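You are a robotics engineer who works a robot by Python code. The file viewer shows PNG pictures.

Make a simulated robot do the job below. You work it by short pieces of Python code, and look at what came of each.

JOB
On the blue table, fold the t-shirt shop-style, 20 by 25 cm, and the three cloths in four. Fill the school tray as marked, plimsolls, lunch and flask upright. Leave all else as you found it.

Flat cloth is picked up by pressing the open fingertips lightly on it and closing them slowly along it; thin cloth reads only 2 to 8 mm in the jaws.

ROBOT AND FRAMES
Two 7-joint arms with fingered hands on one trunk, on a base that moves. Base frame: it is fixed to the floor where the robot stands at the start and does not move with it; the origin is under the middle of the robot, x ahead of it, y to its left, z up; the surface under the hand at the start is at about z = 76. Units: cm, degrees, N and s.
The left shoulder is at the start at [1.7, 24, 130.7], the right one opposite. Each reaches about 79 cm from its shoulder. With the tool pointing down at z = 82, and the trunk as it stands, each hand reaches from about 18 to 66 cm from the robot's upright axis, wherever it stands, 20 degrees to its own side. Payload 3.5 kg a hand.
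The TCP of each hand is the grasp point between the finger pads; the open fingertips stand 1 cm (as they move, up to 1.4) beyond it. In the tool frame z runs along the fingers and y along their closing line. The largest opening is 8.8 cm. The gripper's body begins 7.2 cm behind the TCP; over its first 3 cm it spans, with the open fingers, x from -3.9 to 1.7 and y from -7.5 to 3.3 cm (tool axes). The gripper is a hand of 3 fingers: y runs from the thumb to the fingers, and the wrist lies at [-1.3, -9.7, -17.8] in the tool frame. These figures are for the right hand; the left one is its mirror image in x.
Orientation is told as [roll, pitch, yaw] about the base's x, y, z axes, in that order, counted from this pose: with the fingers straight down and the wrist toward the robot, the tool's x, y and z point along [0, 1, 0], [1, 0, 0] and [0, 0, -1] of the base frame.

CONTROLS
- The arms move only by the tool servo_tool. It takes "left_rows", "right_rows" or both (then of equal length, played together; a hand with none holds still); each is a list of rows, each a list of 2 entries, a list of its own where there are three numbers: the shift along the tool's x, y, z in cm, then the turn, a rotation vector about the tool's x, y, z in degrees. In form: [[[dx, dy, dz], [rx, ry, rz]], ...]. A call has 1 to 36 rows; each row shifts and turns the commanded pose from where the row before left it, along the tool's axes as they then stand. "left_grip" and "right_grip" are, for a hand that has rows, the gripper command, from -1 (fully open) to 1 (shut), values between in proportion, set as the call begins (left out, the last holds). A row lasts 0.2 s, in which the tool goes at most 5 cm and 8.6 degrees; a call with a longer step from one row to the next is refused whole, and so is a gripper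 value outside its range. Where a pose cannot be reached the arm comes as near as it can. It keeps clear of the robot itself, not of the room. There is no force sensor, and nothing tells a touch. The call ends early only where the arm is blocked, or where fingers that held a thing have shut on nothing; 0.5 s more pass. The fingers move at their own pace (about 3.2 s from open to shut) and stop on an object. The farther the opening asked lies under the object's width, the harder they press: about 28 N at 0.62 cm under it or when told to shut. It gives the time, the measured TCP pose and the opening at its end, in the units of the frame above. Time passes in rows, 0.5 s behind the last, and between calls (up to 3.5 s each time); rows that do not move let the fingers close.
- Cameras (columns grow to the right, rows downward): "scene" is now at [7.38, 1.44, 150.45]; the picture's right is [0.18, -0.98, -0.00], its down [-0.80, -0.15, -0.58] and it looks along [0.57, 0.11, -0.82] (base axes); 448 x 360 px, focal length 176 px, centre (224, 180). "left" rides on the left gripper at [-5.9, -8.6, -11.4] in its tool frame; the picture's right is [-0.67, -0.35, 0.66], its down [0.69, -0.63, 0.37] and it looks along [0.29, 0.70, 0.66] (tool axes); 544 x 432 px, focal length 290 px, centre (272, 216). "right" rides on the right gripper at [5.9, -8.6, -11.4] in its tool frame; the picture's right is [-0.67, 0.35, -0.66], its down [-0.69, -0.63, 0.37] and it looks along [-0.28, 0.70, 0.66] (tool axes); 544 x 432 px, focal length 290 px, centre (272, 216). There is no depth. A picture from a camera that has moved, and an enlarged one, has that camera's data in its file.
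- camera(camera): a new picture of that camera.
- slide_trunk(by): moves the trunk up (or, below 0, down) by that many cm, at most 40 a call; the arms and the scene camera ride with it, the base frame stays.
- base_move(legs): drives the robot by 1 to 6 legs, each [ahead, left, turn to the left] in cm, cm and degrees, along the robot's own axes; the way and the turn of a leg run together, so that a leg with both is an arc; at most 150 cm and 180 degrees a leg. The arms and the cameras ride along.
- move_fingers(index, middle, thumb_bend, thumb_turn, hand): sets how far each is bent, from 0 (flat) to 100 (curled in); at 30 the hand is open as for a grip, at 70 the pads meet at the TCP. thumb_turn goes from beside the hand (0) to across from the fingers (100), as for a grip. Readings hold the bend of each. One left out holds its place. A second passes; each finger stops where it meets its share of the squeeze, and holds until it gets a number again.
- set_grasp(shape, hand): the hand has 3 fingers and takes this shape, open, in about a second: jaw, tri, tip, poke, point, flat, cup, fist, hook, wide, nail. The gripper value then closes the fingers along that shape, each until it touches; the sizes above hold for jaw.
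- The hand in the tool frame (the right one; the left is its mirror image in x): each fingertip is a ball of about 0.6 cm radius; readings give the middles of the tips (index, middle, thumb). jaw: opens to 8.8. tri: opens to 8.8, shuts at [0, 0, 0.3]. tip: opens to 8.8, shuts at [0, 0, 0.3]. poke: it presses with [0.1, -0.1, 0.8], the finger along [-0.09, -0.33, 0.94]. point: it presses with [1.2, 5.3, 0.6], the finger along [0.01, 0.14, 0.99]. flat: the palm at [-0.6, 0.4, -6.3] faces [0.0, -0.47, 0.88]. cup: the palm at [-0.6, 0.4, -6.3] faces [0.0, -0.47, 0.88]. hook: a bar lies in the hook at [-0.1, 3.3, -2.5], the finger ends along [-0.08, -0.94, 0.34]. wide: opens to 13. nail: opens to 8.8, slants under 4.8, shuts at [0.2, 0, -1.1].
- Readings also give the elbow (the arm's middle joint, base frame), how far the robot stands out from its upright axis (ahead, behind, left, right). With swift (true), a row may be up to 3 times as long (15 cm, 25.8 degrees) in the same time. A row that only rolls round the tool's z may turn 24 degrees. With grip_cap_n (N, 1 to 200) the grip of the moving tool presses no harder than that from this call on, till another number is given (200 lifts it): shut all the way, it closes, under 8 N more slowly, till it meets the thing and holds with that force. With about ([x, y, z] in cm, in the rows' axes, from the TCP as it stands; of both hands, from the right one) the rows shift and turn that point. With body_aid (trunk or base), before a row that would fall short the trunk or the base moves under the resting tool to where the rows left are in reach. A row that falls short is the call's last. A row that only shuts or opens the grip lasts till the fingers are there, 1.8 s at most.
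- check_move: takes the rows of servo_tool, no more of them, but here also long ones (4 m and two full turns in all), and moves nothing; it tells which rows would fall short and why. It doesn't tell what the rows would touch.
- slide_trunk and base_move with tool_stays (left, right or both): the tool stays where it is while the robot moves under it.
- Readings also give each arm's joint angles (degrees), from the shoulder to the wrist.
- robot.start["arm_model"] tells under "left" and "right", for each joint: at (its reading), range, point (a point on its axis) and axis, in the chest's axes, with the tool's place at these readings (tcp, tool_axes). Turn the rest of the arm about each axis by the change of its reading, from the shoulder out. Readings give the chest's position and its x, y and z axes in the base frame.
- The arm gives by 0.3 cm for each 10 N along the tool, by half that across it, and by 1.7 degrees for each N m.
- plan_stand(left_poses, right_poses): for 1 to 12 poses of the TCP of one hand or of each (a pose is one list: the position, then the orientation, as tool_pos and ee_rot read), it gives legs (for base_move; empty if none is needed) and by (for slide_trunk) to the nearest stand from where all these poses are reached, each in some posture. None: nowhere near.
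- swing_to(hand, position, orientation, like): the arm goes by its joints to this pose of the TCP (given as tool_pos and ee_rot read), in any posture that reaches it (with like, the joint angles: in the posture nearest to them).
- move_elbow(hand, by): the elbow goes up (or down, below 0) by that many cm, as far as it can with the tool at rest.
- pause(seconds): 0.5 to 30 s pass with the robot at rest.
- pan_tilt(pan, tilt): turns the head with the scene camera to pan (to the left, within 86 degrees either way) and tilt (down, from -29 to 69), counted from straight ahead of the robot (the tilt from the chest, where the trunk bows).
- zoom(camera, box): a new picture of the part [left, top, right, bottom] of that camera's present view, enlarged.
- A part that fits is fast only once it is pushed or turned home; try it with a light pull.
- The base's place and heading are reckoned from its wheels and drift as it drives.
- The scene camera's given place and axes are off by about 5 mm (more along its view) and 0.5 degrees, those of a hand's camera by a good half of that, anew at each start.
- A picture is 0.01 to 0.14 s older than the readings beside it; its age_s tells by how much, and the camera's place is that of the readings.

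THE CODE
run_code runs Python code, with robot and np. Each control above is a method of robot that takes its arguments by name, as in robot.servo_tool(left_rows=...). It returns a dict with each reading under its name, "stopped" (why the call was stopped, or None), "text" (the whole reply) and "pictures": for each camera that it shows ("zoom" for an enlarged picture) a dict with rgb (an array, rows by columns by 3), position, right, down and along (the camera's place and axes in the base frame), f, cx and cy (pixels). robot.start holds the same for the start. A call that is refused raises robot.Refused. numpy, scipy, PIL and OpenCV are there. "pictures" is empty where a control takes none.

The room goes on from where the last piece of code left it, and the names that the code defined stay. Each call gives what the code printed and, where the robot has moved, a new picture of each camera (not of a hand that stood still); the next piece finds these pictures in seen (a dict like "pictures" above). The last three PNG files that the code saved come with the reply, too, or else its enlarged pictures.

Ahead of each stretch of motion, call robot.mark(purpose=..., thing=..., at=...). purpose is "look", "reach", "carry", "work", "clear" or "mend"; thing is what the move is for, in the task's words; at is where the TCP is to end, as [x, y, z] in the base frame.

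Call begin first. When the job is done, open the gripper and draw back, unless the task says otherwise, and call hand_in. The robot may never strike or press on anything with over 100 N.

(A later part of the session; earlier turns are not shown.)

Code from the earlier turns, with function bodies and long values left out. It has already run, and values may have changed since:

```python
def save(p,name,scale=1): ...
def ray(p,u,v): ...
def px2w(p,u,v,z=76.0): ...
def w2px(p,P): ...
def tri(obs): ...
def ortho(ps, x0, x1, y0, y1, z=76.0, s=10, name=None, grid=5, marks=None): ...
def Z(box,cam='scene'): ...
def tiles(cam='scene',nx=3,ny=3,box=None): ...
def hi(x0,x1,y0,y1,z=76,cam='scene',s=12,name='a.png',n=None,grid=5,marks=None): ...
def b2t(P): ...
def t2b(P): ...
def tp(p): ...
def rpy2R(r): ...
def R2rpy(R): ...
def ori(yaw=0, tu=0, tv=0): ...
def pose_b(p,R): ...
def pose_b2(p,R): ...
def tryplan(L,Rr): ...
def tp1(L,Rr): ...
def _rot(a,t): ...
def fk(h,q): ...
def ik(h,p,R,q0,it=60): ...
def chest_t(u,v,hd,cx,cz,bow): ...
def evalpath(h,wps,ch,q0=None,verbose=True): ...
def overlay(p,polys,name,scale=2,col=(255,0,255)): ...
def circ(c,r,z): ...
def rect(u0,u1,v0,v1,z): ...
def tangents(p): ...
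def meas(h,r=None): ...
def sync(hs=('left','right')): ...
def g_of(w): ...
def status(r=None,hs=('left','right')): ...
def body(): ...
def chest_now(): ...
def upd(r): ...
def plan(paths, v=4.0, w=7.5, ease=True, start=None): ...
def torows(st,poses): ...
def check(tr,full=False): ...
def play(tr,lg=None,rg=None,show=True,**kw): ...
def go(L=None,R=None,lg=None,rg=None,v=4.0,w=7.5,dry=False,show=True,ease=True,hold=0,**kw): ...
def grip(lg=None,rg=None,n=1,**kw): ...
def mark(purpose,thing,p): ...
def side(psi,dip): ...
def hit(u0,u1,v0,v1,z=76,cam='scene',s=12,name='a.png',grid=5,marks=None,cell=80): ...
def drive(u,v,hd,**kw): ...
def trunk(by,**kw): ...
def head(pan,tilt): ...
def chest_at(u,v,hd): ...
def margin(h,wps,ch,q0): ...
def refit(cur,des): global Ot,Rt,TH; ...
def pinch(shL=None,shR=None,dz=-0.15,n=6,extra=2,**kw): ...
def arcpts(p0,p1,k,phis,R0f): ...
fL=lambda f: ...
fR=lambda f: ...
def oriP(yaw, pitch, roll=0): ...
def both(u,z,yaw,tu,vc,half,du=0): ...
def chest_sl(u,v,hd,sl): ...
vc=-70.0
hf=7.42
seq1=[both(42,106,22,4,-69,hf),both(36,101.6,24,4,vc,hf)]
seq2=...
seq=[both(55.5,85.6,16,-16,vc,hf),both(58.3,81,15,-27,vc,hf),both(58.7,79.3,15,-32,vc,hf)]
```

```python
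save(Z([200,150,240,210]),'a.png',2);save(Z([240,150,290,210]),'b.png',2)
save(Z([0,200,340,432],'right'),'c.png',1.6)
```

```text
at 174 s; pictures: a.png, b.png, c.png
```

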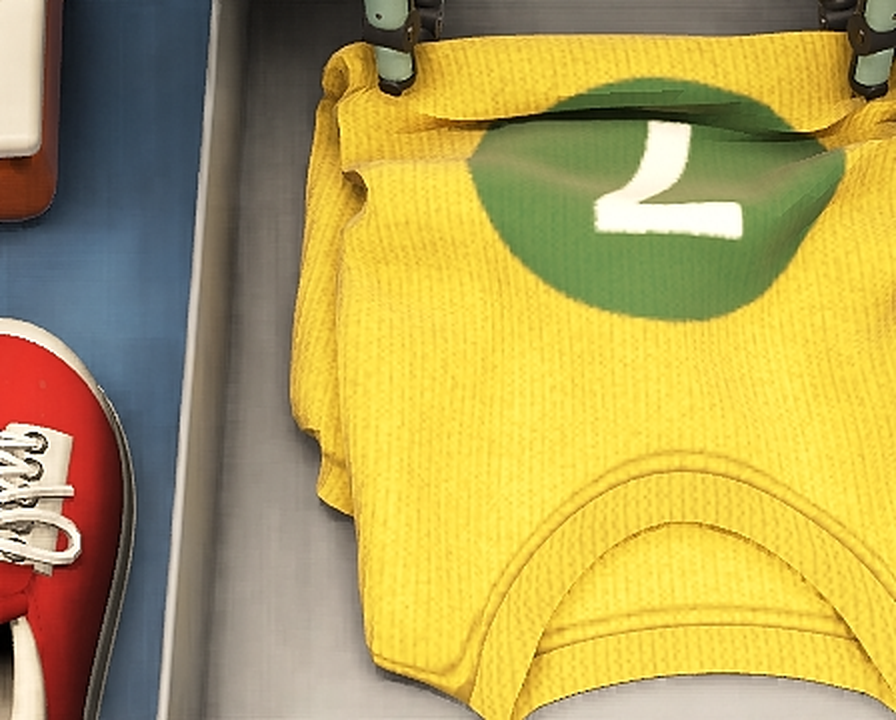

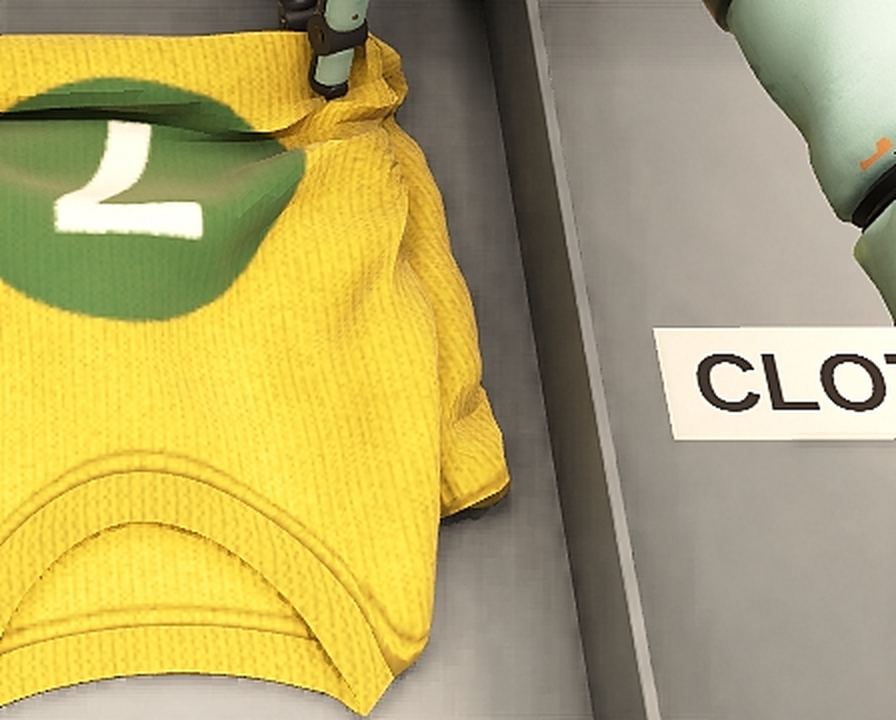

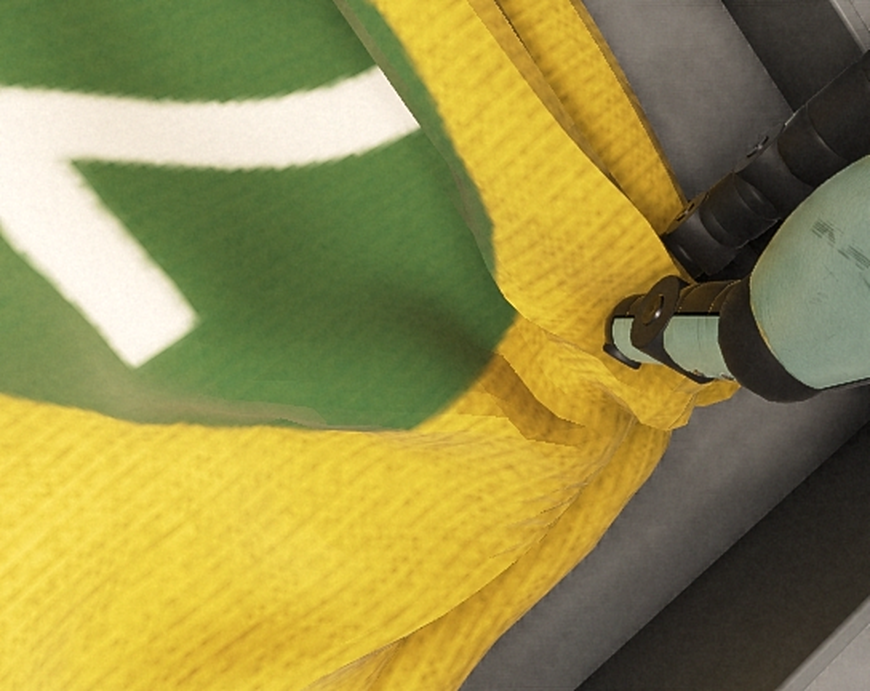

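```python
mark('mend','t-shirt',[59.3,-68.5,79.5])
seq=[both(55.5,86,16,-16,vc,hf),both(49,93.5,18,-5,-69.5,hf)]
go(L=[s[0] for s in seq],R=[s[1] for s in seq],v=2.8,show=False)
trunk(14,tool_stays='both')
vc=-68.5
seq=[both(41,99.5,22,3,-69,hf),both(34.3,101,26,4,vc,hf),both(34.3,98.5,26,4,vc,hf),both(36.5,96,24,3,vc,hf),both(43,96.3,20,0,vc,hf),both(50.5,92.8,18,-6,vc,hf)]
go(L=[s[0] for s in seq],R=[s[1] for s in seq],v=2.5,dry=True);
```

```text
base(t) [  4.2 -65.6] hd -0.2 chest [  1.6 -65.4 131.7] bow 0.8 trunk [-39.1, 6.3] out [50.0, 25.0, 40.0, 38.0] head [-0.1, 54.9] t 178.9
17 rows: every row is in reach
left fingertips at the last pose, as now bent (base frame): [[61.2, -50.5, 92.5], [61.1, -49.0, 92.5], [59.9, -50.1, 92.7]]
right fingertips at the last pose, as now bent (base frame): [[64.0, -63.7, 92.5], [64.6, -64.9, 92.4], [62.9, -64.7, 92.6]]
at 179 s; pictures: scene, right, left
```

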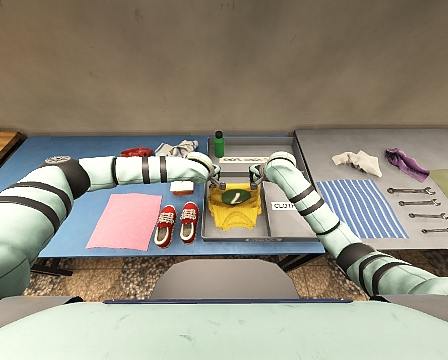

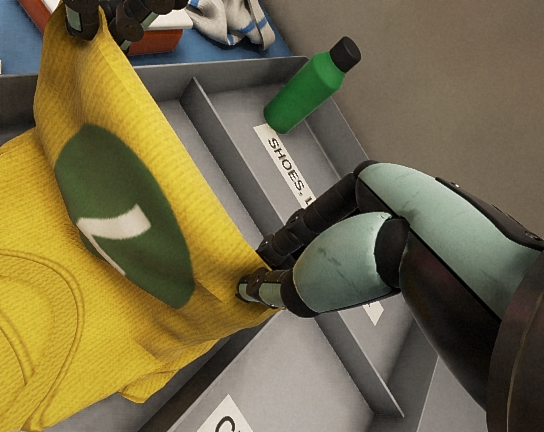

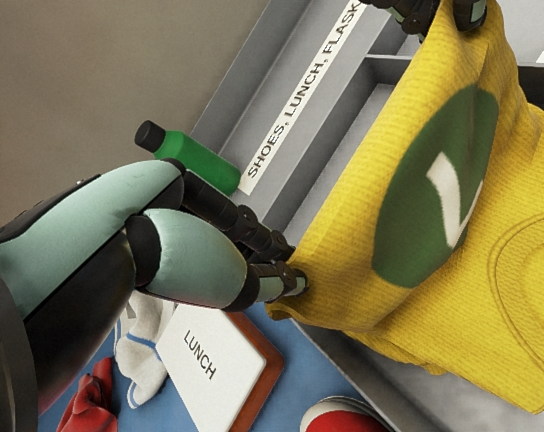

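```python
s1=seq[:2]
go(L=[s[0] for s in s1],R=[s[1] for s in s1],v=2.5)
save(Z([180,160,290,270]),'a.png',2)
```

```text
left p [ 34.21 -61.1  101.09] dev [-0.09 -0.02  0.09] rdev 0.3 w 0.0 q [  54   41  -83  138   48 -104  113] elb [ 30 -28 119]
    tips [[34.25, -61.91, 100.7], [34.67, -60.28, 100.87], [33.26, -61.07, 100.6]] bend [68.0, 71.0, 70.0, 100.0]
right p [ 34.24 -75.88 101.14] dev [-0.06  0.04  0.14] rdev 0.2 w 0.0 q [   2   22  -34  141   42 -109   54] elb [  8 -99 103]
    tips [[34.35, -75.03, 100.75], [35.03, -76.58, 100.72], [33.35, -76.16, 100.67]] bend [68.0, 70.0, 70.0, 100.0]
at 181 s; pictures: scene, right, left, a.png
```

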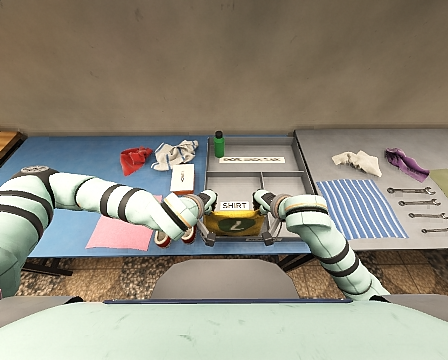

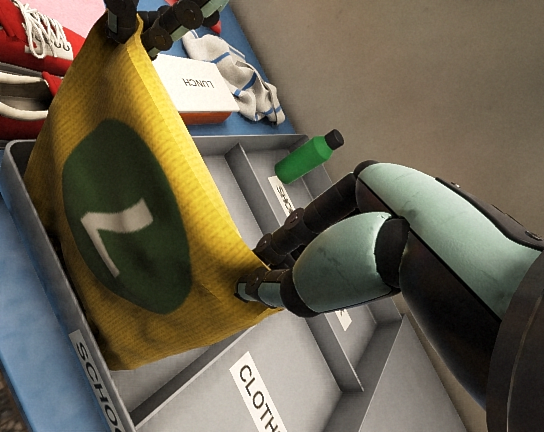

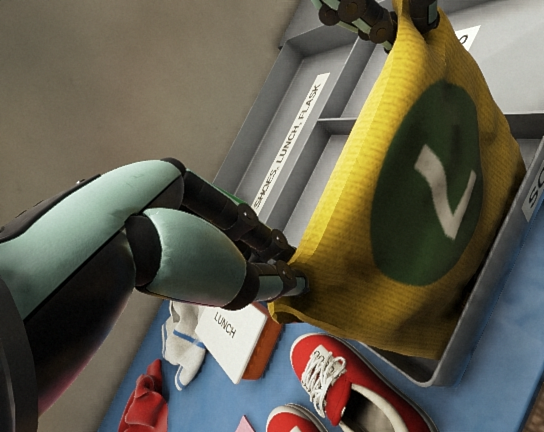

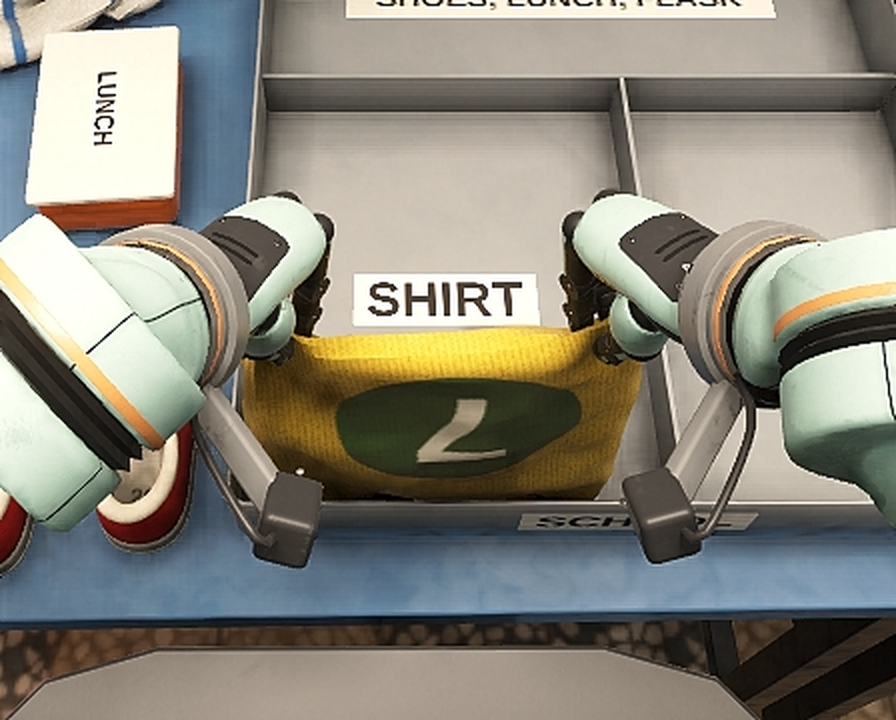

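```python
s2=[both(35.6,99.8,25,3,vc,hf),both(37.2,97.8,24,2,vc,hf),both(39.6,96.0,22,1,vc,hf),both(45,95.5,20,-2,vc,hf),both(51,92.6,18,-8,vc,hf)]
go(L=[s[0] for s in s2],R=[s[1] for s in s2],v=[1.3,1.3,1.5,2,2.2],show=False)
save(Z([180,150,290,260]),'a.png',2)
```

```text
at 186 s; pictures: scene, right, left, a.png
```

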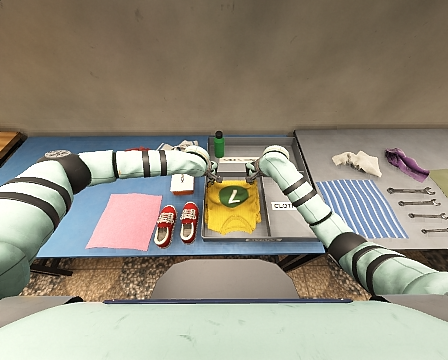

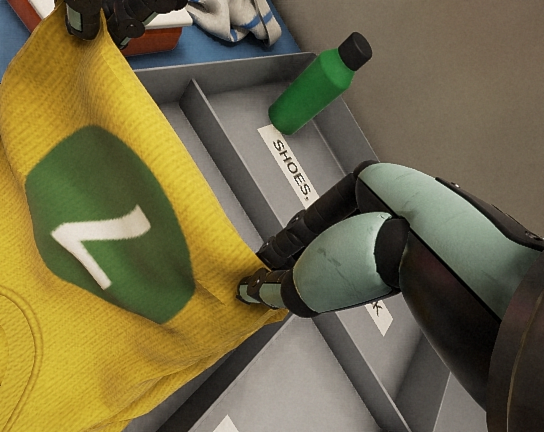

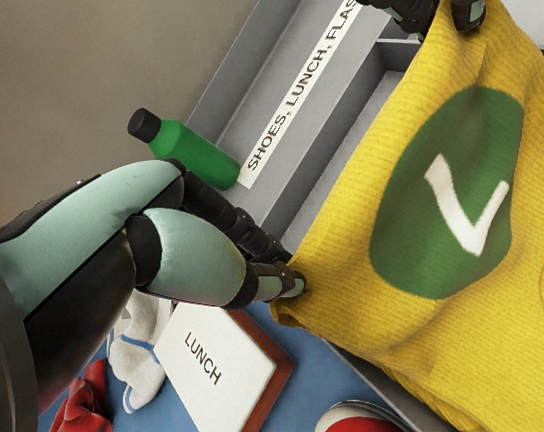

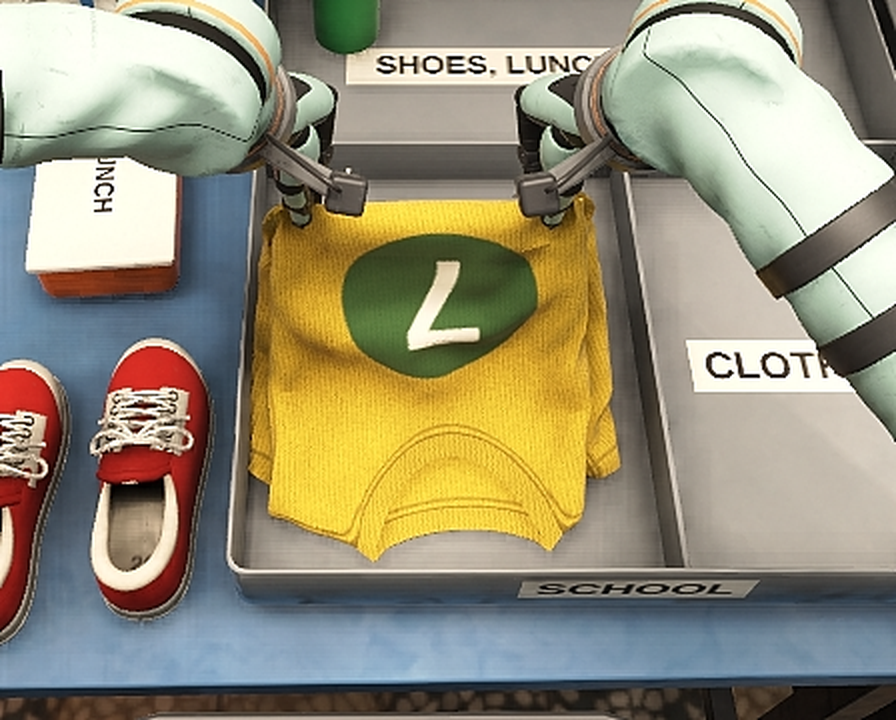

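```python
trunk(-14,tool_stays='both')
s3=[both(56,86.8,16,-16,vc,hf),both(58.5,81.5,15,-26,vc,hf),both(58.8,79.2,15,-30,vc,hf)]
go(L=[s[0] for s in s3],R=[s[1] for s in s3],v=2)
save(Z([180,110,300,240]),'a.png',2)
V6=hit(25,70,-92,-50,z=77,s=16,name='c.png')
```

```text
base(t) [  4.2 -65.6] hd -0.2 chest [  4.7 -65.4 117.5] bow 6.5 trunk [-25.1, 20.3] out [52.0, 25.0, 42.0, 35.0] head [-0.1, 54.9] t 188.8
left p [ 58.83 -61.15  79.2 ] dev [ 0.03 -0.07  0.  ] rdev 0.1 w 0.0 q [ 73  22 -72  54  98 -76  54] elb [ 39 -40 107]
    tips [[58.89, -61.81, 78.76], [58.87, -60.16, 78.85], [57.9, -61.21, 79.29]] bend [67.0, 72.0, 70.0, 100.0]
right p [ 58.83 -76.04  79.19] dev [ 0.03 -0.12 -0.01] rdev 0.5 w 0.0 q [  52   13  -21   60   67 -106   47] elb [ 33 -91  98]
    tips [[58.69, -75.5, 78.76], [59.13, -76.89, 78.61], [57.69, -76.24, 79.4]] bend [69.0, 70.0, 70.0, 100.0]
at 192 s; pictures: scene, right, left, a.png, c.png
```

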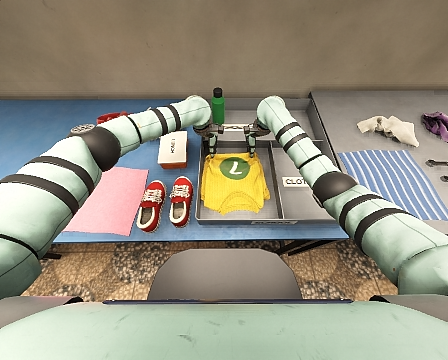

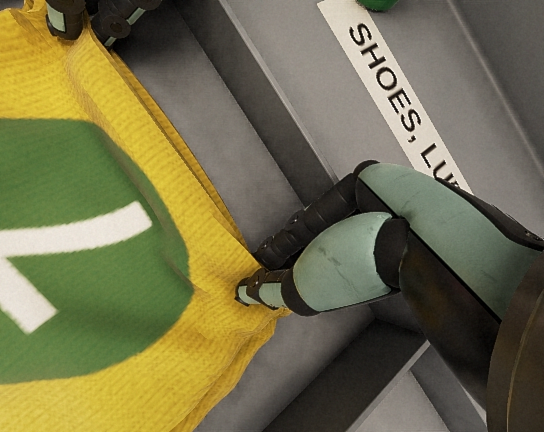

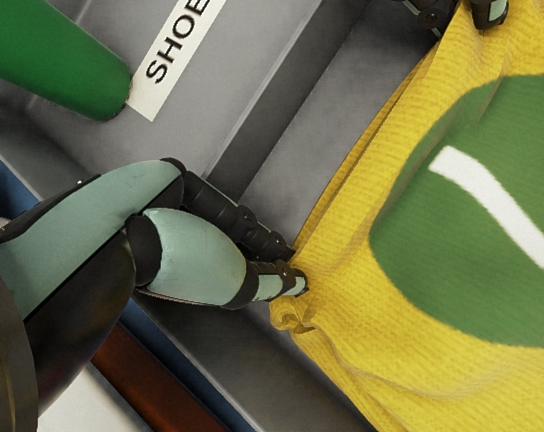

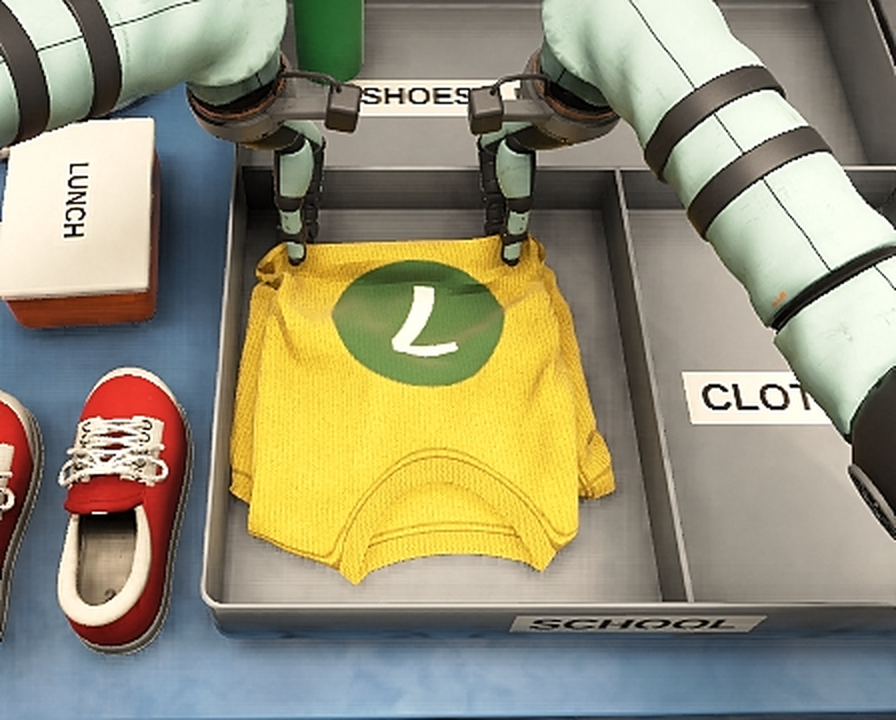

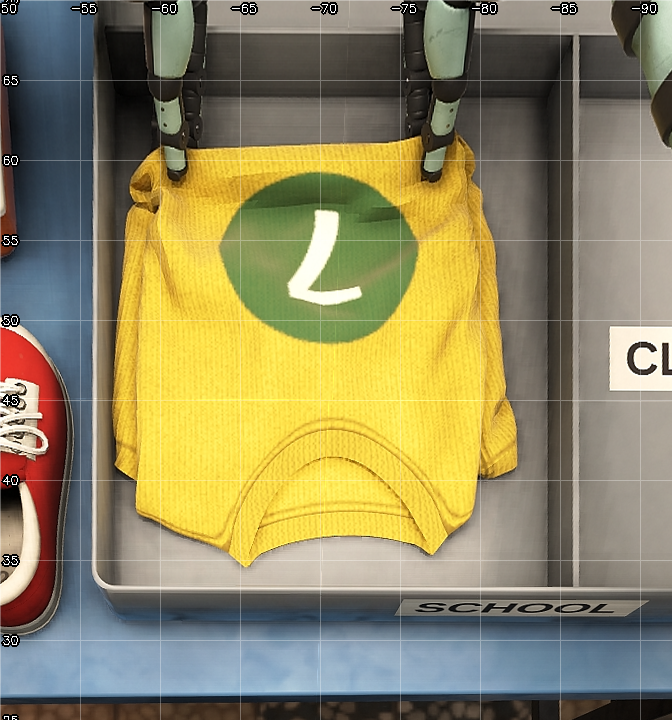

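```python
mark('clear','t-shirt',[50,-68,86])
s3=[both(59.0,79.2,15,-14,vc,hf)]
tr=plan({'left':[s[0] for s in s3],'right':[s[1] for s in s3]},v=1,w=4,ease=False)
play(tr,lg=g_of(2.4),rg=g_of(2.4),show=False)
Lw=[([59.4,-61,82.5],ori(-15,-8)),([52,-52,88],ori(-25,0))]
Rw=[([59.4,-76,82.5],ori(15,-8)),([48,-82,87],ori(3,0))]
go(L=Lw,R=Rw,v=[2,3.5],lg=g_of(3),rg=g_of(3))
save(Z([180,130,300,240]),'a.png',2)
V6=hit(25,70,-92,-50,z=77,s=16,name='c.png')
```

```text
left p [ 51.92 -51.96  87.96] dev [-0.08  0.04 -0.04] rdev 0.4 w 3.0 q [ 66  61 -74 117  59 -65  78] elb [ 32 -21 113]
    tips [[53.59, -53.33, 87.68], [54.23, -52.01, 87.63], [50.02, -51.13, 87.77]] bend [57.0, 56.0, 57.0, 100.0]
right p [ 48.04 -82.03  86.99] dev [ 0.04 -0.03 -0.01] rdev 0.3 w 2.97 q [  20   23  -20  125   48 -116   70] elb [ 19 -99  90]
    tips [[50.07, -81.37, 86.65], [50.19, -82.84, 86.65], [45.87, -82.17, 86.65]] bend [56.0, 57.0, 57.0, 100.0]
at 195 s; pictures: scene, right, left, a.png, c.png
```

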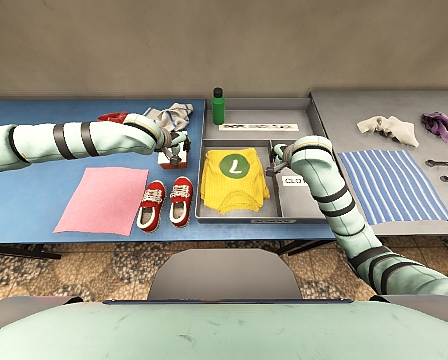

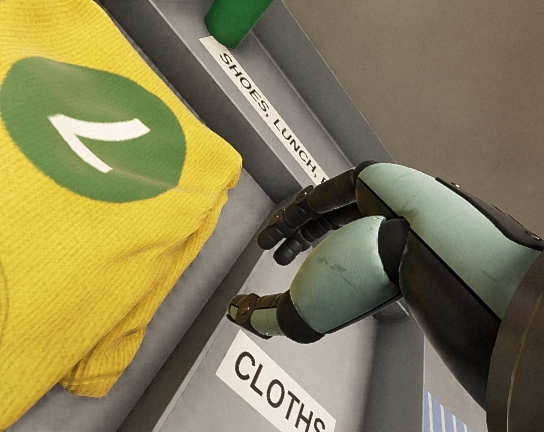

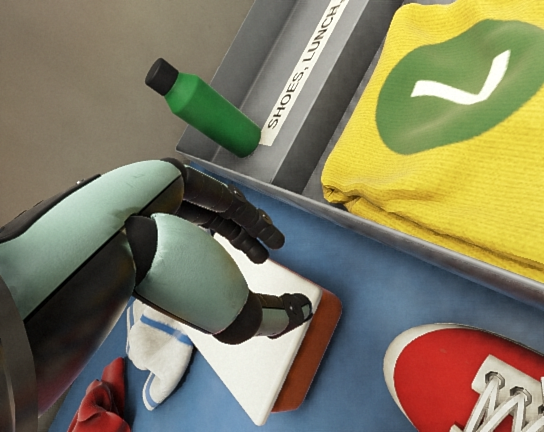

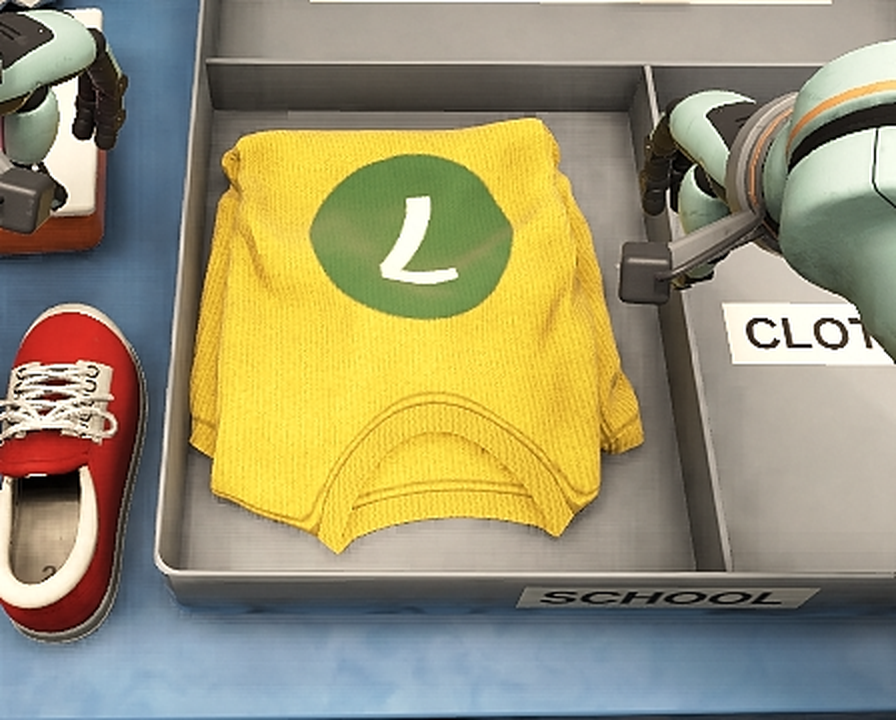

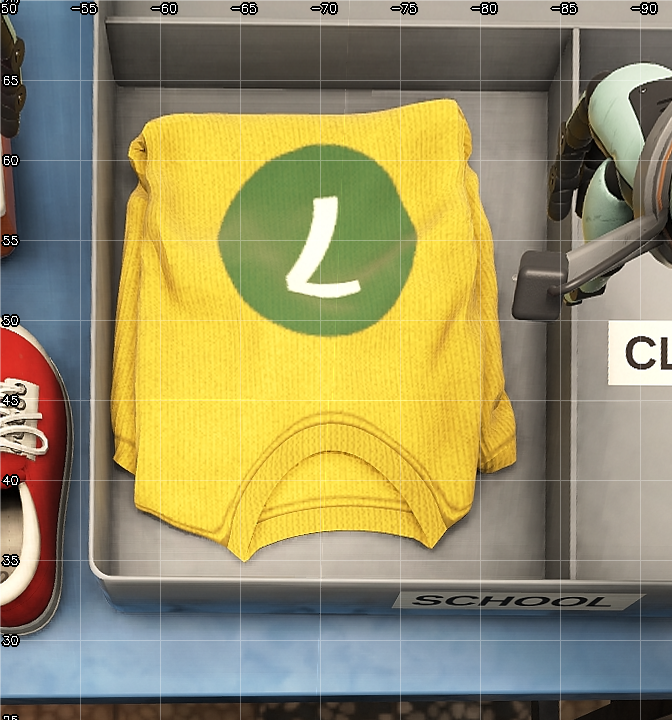

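```python
hit(34,66,-90,-70,z=76.8,cam='right',s=25,name='a.png',grid=2)
hit(34,66,-90,-70,z=80.7,cam='right',s=25,name='b.png',grid=2)
sc=tp(Z([205,140,265,215])); pr=tp(robot.camera(camera='right')['pictures']['right']);pl=tp(robot.camera(camera='left')['pictures']['left'])
# height of the print from stereo: scan heights for best match
def bestz(pa,pb,u,v,zs=np.arange(76,84,0.2),r=2.5):
    sc_=[]
    for z in zs:
        A=ortho(pa,u-r,u+r,v-r,v+r,z,8,None,0).astype(float);B=ortho(pb,u-r,u+r,v-r,v+r,z,8,None,0).astype(float)
        A=A-A.mean((0,1));B=B-B.mean((0,1)); sc_.append((A*B).sum()/np.sqrt((A*A).sum()*(B*B).sum()+1e-9))
    i=int(np.argmax(sc_)); return round(float(zs[i]),1),round(sc_[i],2)
for u,v in [(50,-69),(52,-70),(54,-70),(48,-69),(53,-75),(53,-64),(58,-69)]:
    print(u,v,bestz(pl,pr,u,v),bestz(sc,pr,u,v))
```

```text
50 -69 (79.2, np.float64(0.63)) (79.2, np.float64(0.71))
52 -70 (78.8, np.float64(0.71)) (78.8, np.float64(0.86))
54 -70 (78.6, np.float64(0.84)) (78.6, np.float64(0.94))
48 -69 (83.8, np.float64(0.4)) (80.2, np.float64(0.27))
53 -75 (78.6, np.float64(0.64)) (79.6, np.float64(0.98))
53 -64 (78.6, np.float64(0.22)) (79.2, np.float64(0.25))
58 -69 (78.6, np.float64(0.91)) (78.8, np.float64(0.94))
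at 195 s; pictures: a.png, b.png
```

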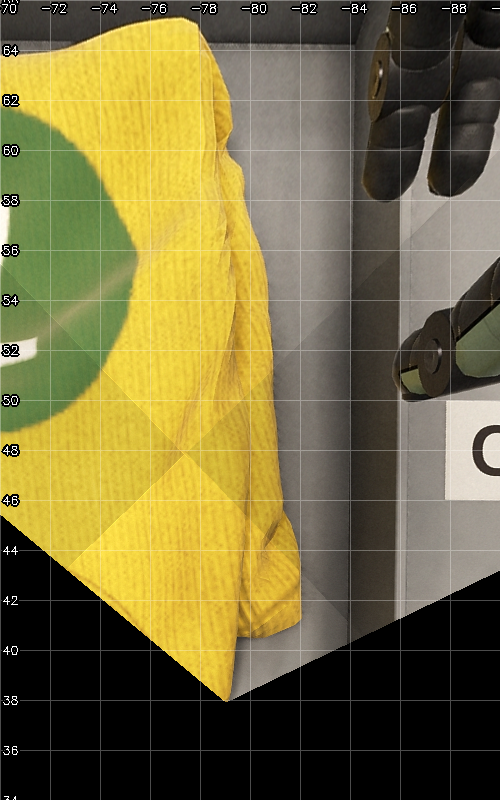

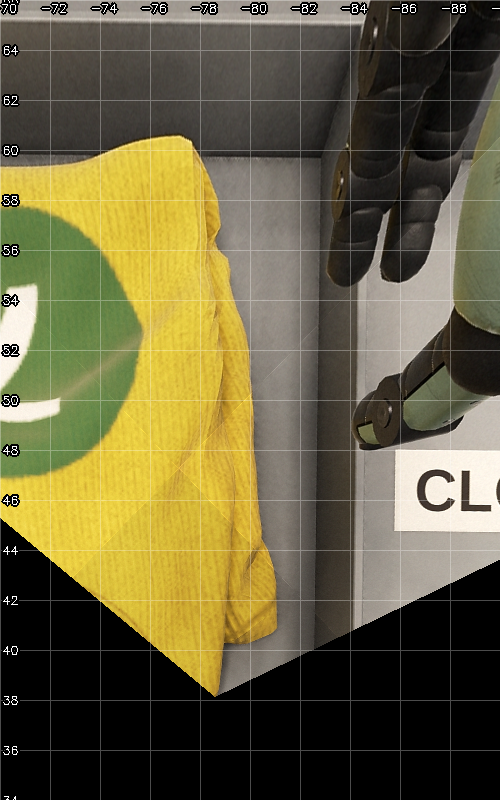

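```python
mark('work','t-shirt',[46.9,-78.2,77.4])
Ra=ori(6,0,-12)
go(R=[([47.2,-81.6,82],Ra)],rg=-1,v=1.2,hold=3)
go(R=[([47.2,-82.25,78.8],Ra),([47.2,-82.35,77.4],Ra)],v=[1.5,0.8])
save(Z([120,170,420,432],'right'),'a.png',1.5)
go(R=[([47.1,-80.5,77.4],ori(2,0,-4)),([47.0,-78.0,77.4],ori(-3,0,4))],v=0.8)
save(Z([180,130,300,240]),'b.png',2)
```

```text
right p [ 47.19 -81.65  81.88] dev [-0.01 -0.05 -0.12] rdev 0.1 w 8.78 q [  20   23  -31  119   35 -113   67] elb [ 18 -99  90]
    tips [[51.99, -80.69, 81.44], [52.27, -82.09, 81.61], [42.2, -82.2, 81.88]] bend [30.0, 30.0, 30.0, 97.0]
right p [ 47.17 -82.4   77.35] dev [-0.03 -0.05 -0.05] rdev 0.2 w 8.78 q [  18   27  -36  114   29 -101   67] elb [  17 -101   91]
    tips [[51.98, -81.45, 76.91], [52.25, -82.86, 77.09], [42.18, -82.94, 77.35]] bend [30.0, 30.0, 30.0, 97.0]
right p [ 47.01 -78.11  77.41] dev [ 0.01 -0.11  0.01] rdev 0.7 w 8.8 q [ 15  22 -33 114  27 -94  75] elb [ 16 -99  89]
    tips [[51.91, -77.83, 77.24], [52.01, -79.34, 77.05], [42.0, -77.87, 77.26]] bend [30.0, 29.0, 30.0, 97.0]
at 200 s; pictures: scene, right, a.png, b.png
```

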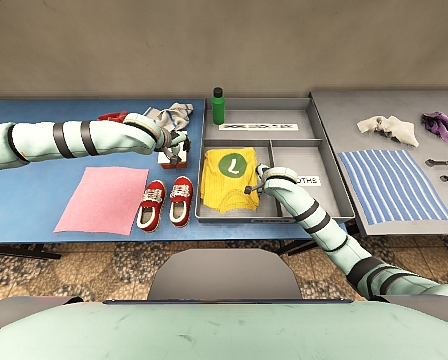

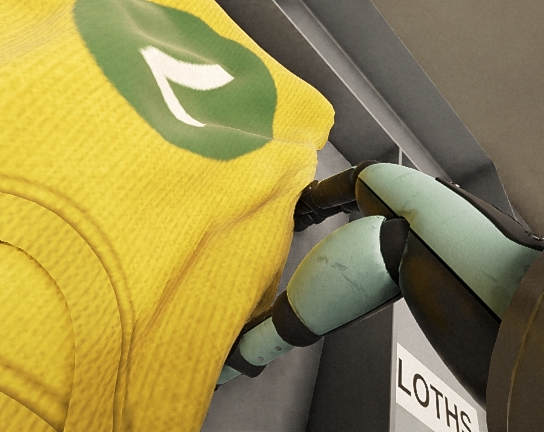

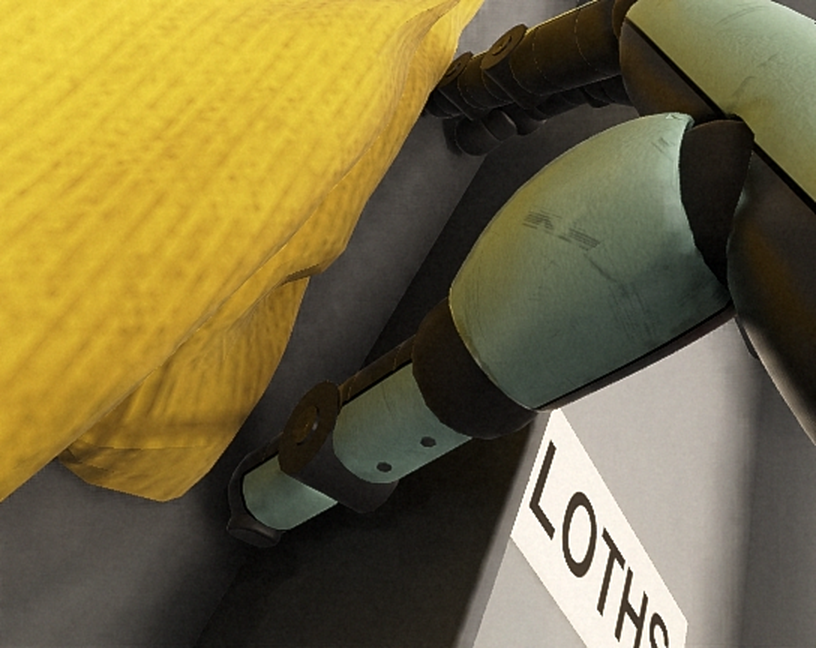

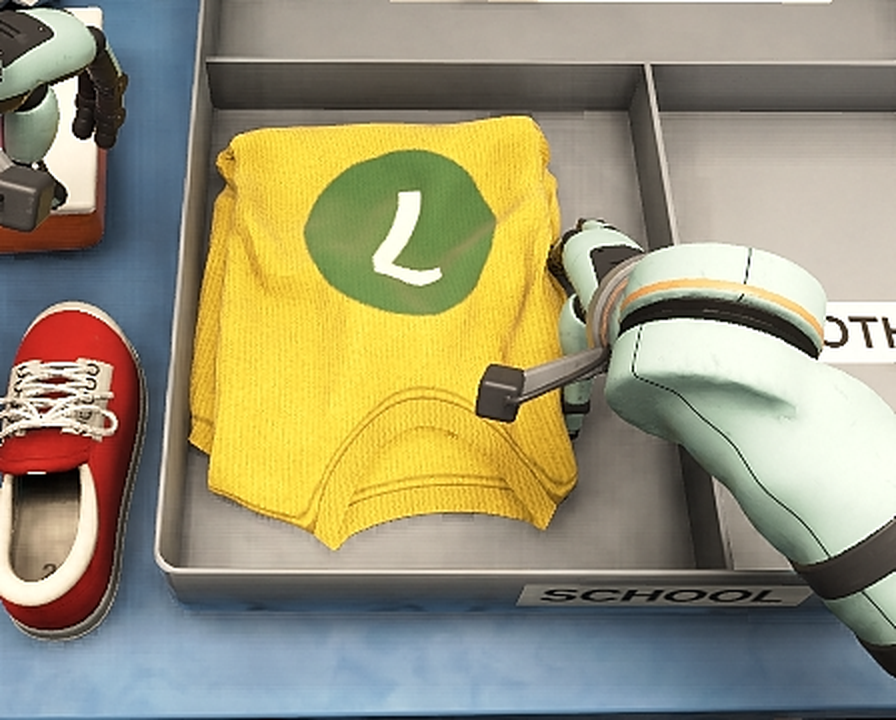

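```python
Rb=ori(-3,0,4)
go(R=[([47.3,-80.6,77.5],Rb),([52.5,-80.8,77.5],Rb),([53,-77.7,77.4],Rb)],v=[1.5,2.2,0.9],show=False)
go(R=[([53,-80,77.8],Rb),([54,-82,85],ori(5))],v=[1.5,3],rg=g_of(4))
save(Z([180,130,300,240]),'a.png',2)
V6=hit(25,70,-92,-50,z=77.2,s=16,name='c.png')
```

```text
right p [ 53.95 -82.03  84.96] dev [-0.05 -0.03 -0.04] rdev 0.1 w 3.86 q [  29   28  -25  111   48 -101   66] elb [  23 -101   93]
    tips [[56.35, -81.23, 84.71], [56.54, -82.73, 84.64], [51.32, -82.24, 84.69]] bend [52.0, 52.0, 52.0, 100.0]
at 204 s; pictures: scene, right, a.png, c.png
```

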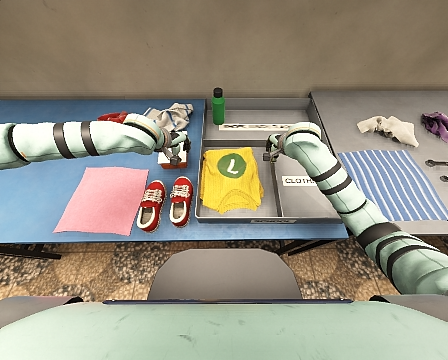

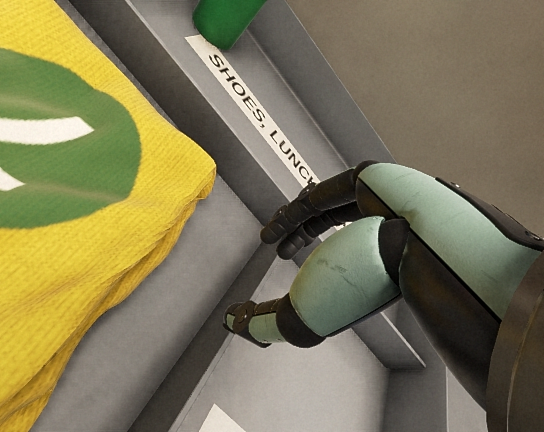

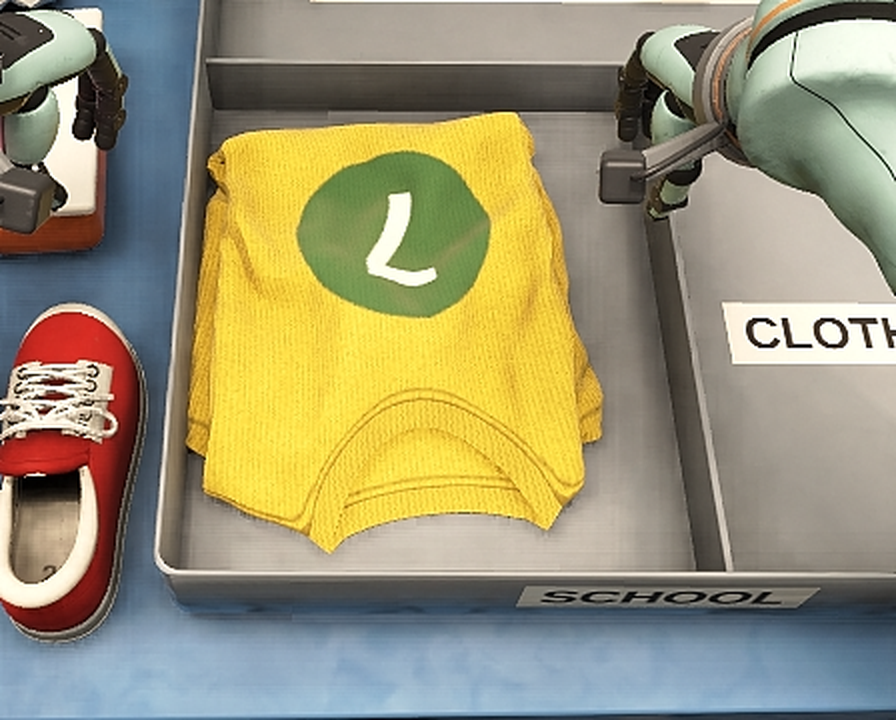

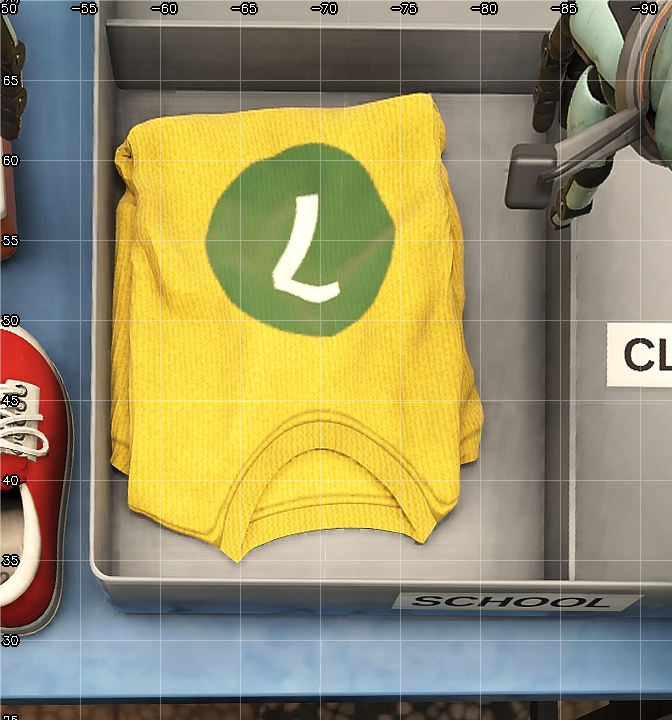

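```python
Rc=ori(-3,0,8);Rd=ori(-3,0,28)
go(R=[([46,-81.8,81.5],ori(0,0,0)),([45.0,-81.7,77.45],ori(0,0,0))],v=[3,1.5],rg=g_of(5),show=False)
go(R=[([45,-78.5,77.4],ori(-2,0,12)),([45,-74.3,77.5],Rd)],v=1.0)
save(Z([180,130,300,240]),'a.png',2)
save(Z([60,100,420,432],'right'),'b.png',1.5)
```

```text
right p [ 45.1  -74.5   77.85] dev [ 0.1  -0.2   0.35] rdev 1.0 w 5.02 q [  9  26 -31 116  33 -69  73] elb [  13 -101   90]
    tips [[48.22, -74.09, 77.8], [48.28, -75.2, 77.23], [41.86, -74.27, 77.66]] bend [48.0, 47.0, 47.0, 99.0]
at 209 s; pictures: scene, right, a.png, b.png
```

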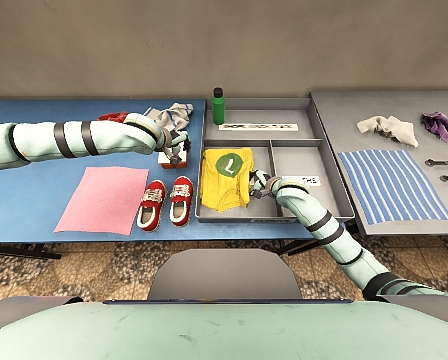

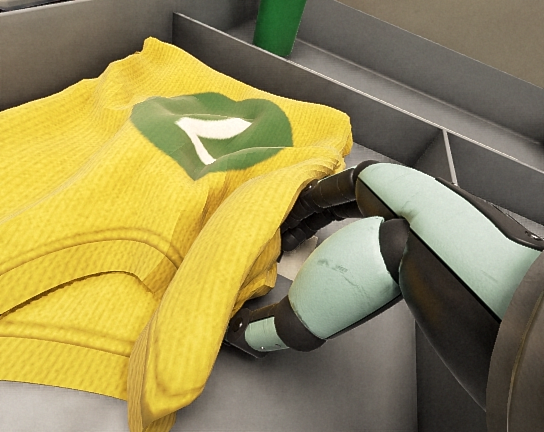

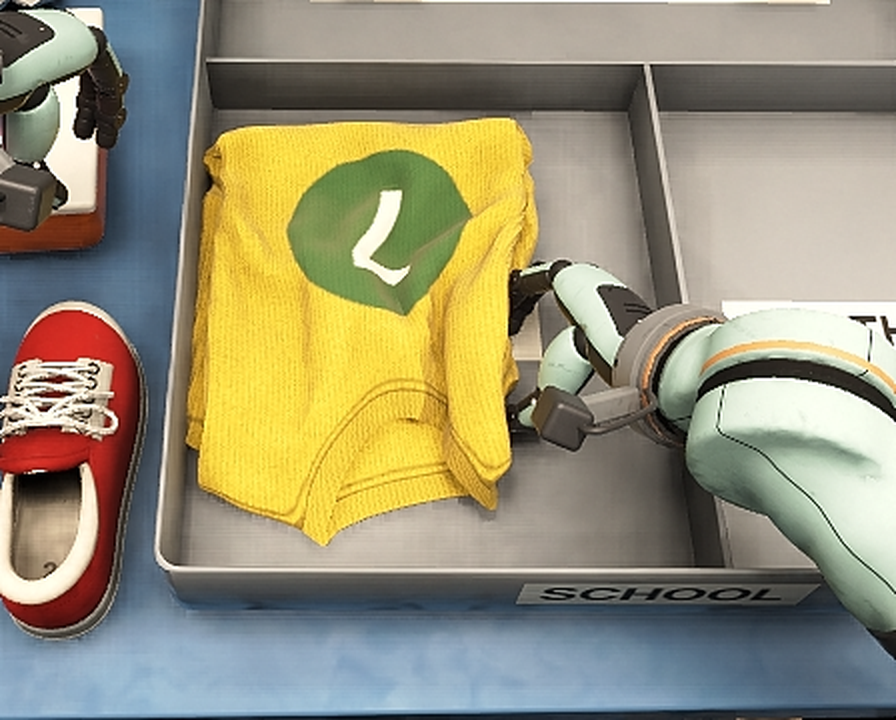

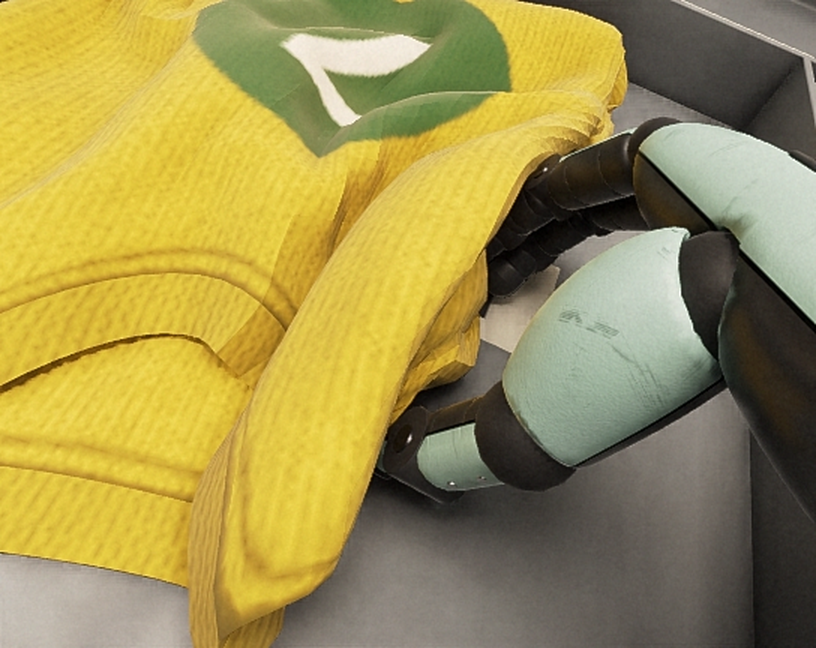

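```python
go(R=[([45,-77.5,78.2],ori(-2,0,18)),([45.5,-80.5,79],ori(0,0,5)),([50,-83,86],ori(5))],v=[1.0,1.5,3],rg=g_of(5))
save(Z([180,130,300,240]),'a.png',2)
V6=hit(25,70,-92,-50,z=77.2,s=16,name='c.png')
```

```text
right p [ 50.01 -83.05  85.91] dev [ 0.01 -0.05 -0.09] rdev 0.4 w 4.86 q [  24   32  -25  120   51 -106   70] elb [  21 -103   93]
    tips [[53.05, -82.29, 85.63], [53.16, -83.67, 85.46], [46.81, -83.33, 85.63]] bend [47.0, 47.0, 49.0, 100.0]
at 214 s; pictures: scene, right, a.png, c.png
```

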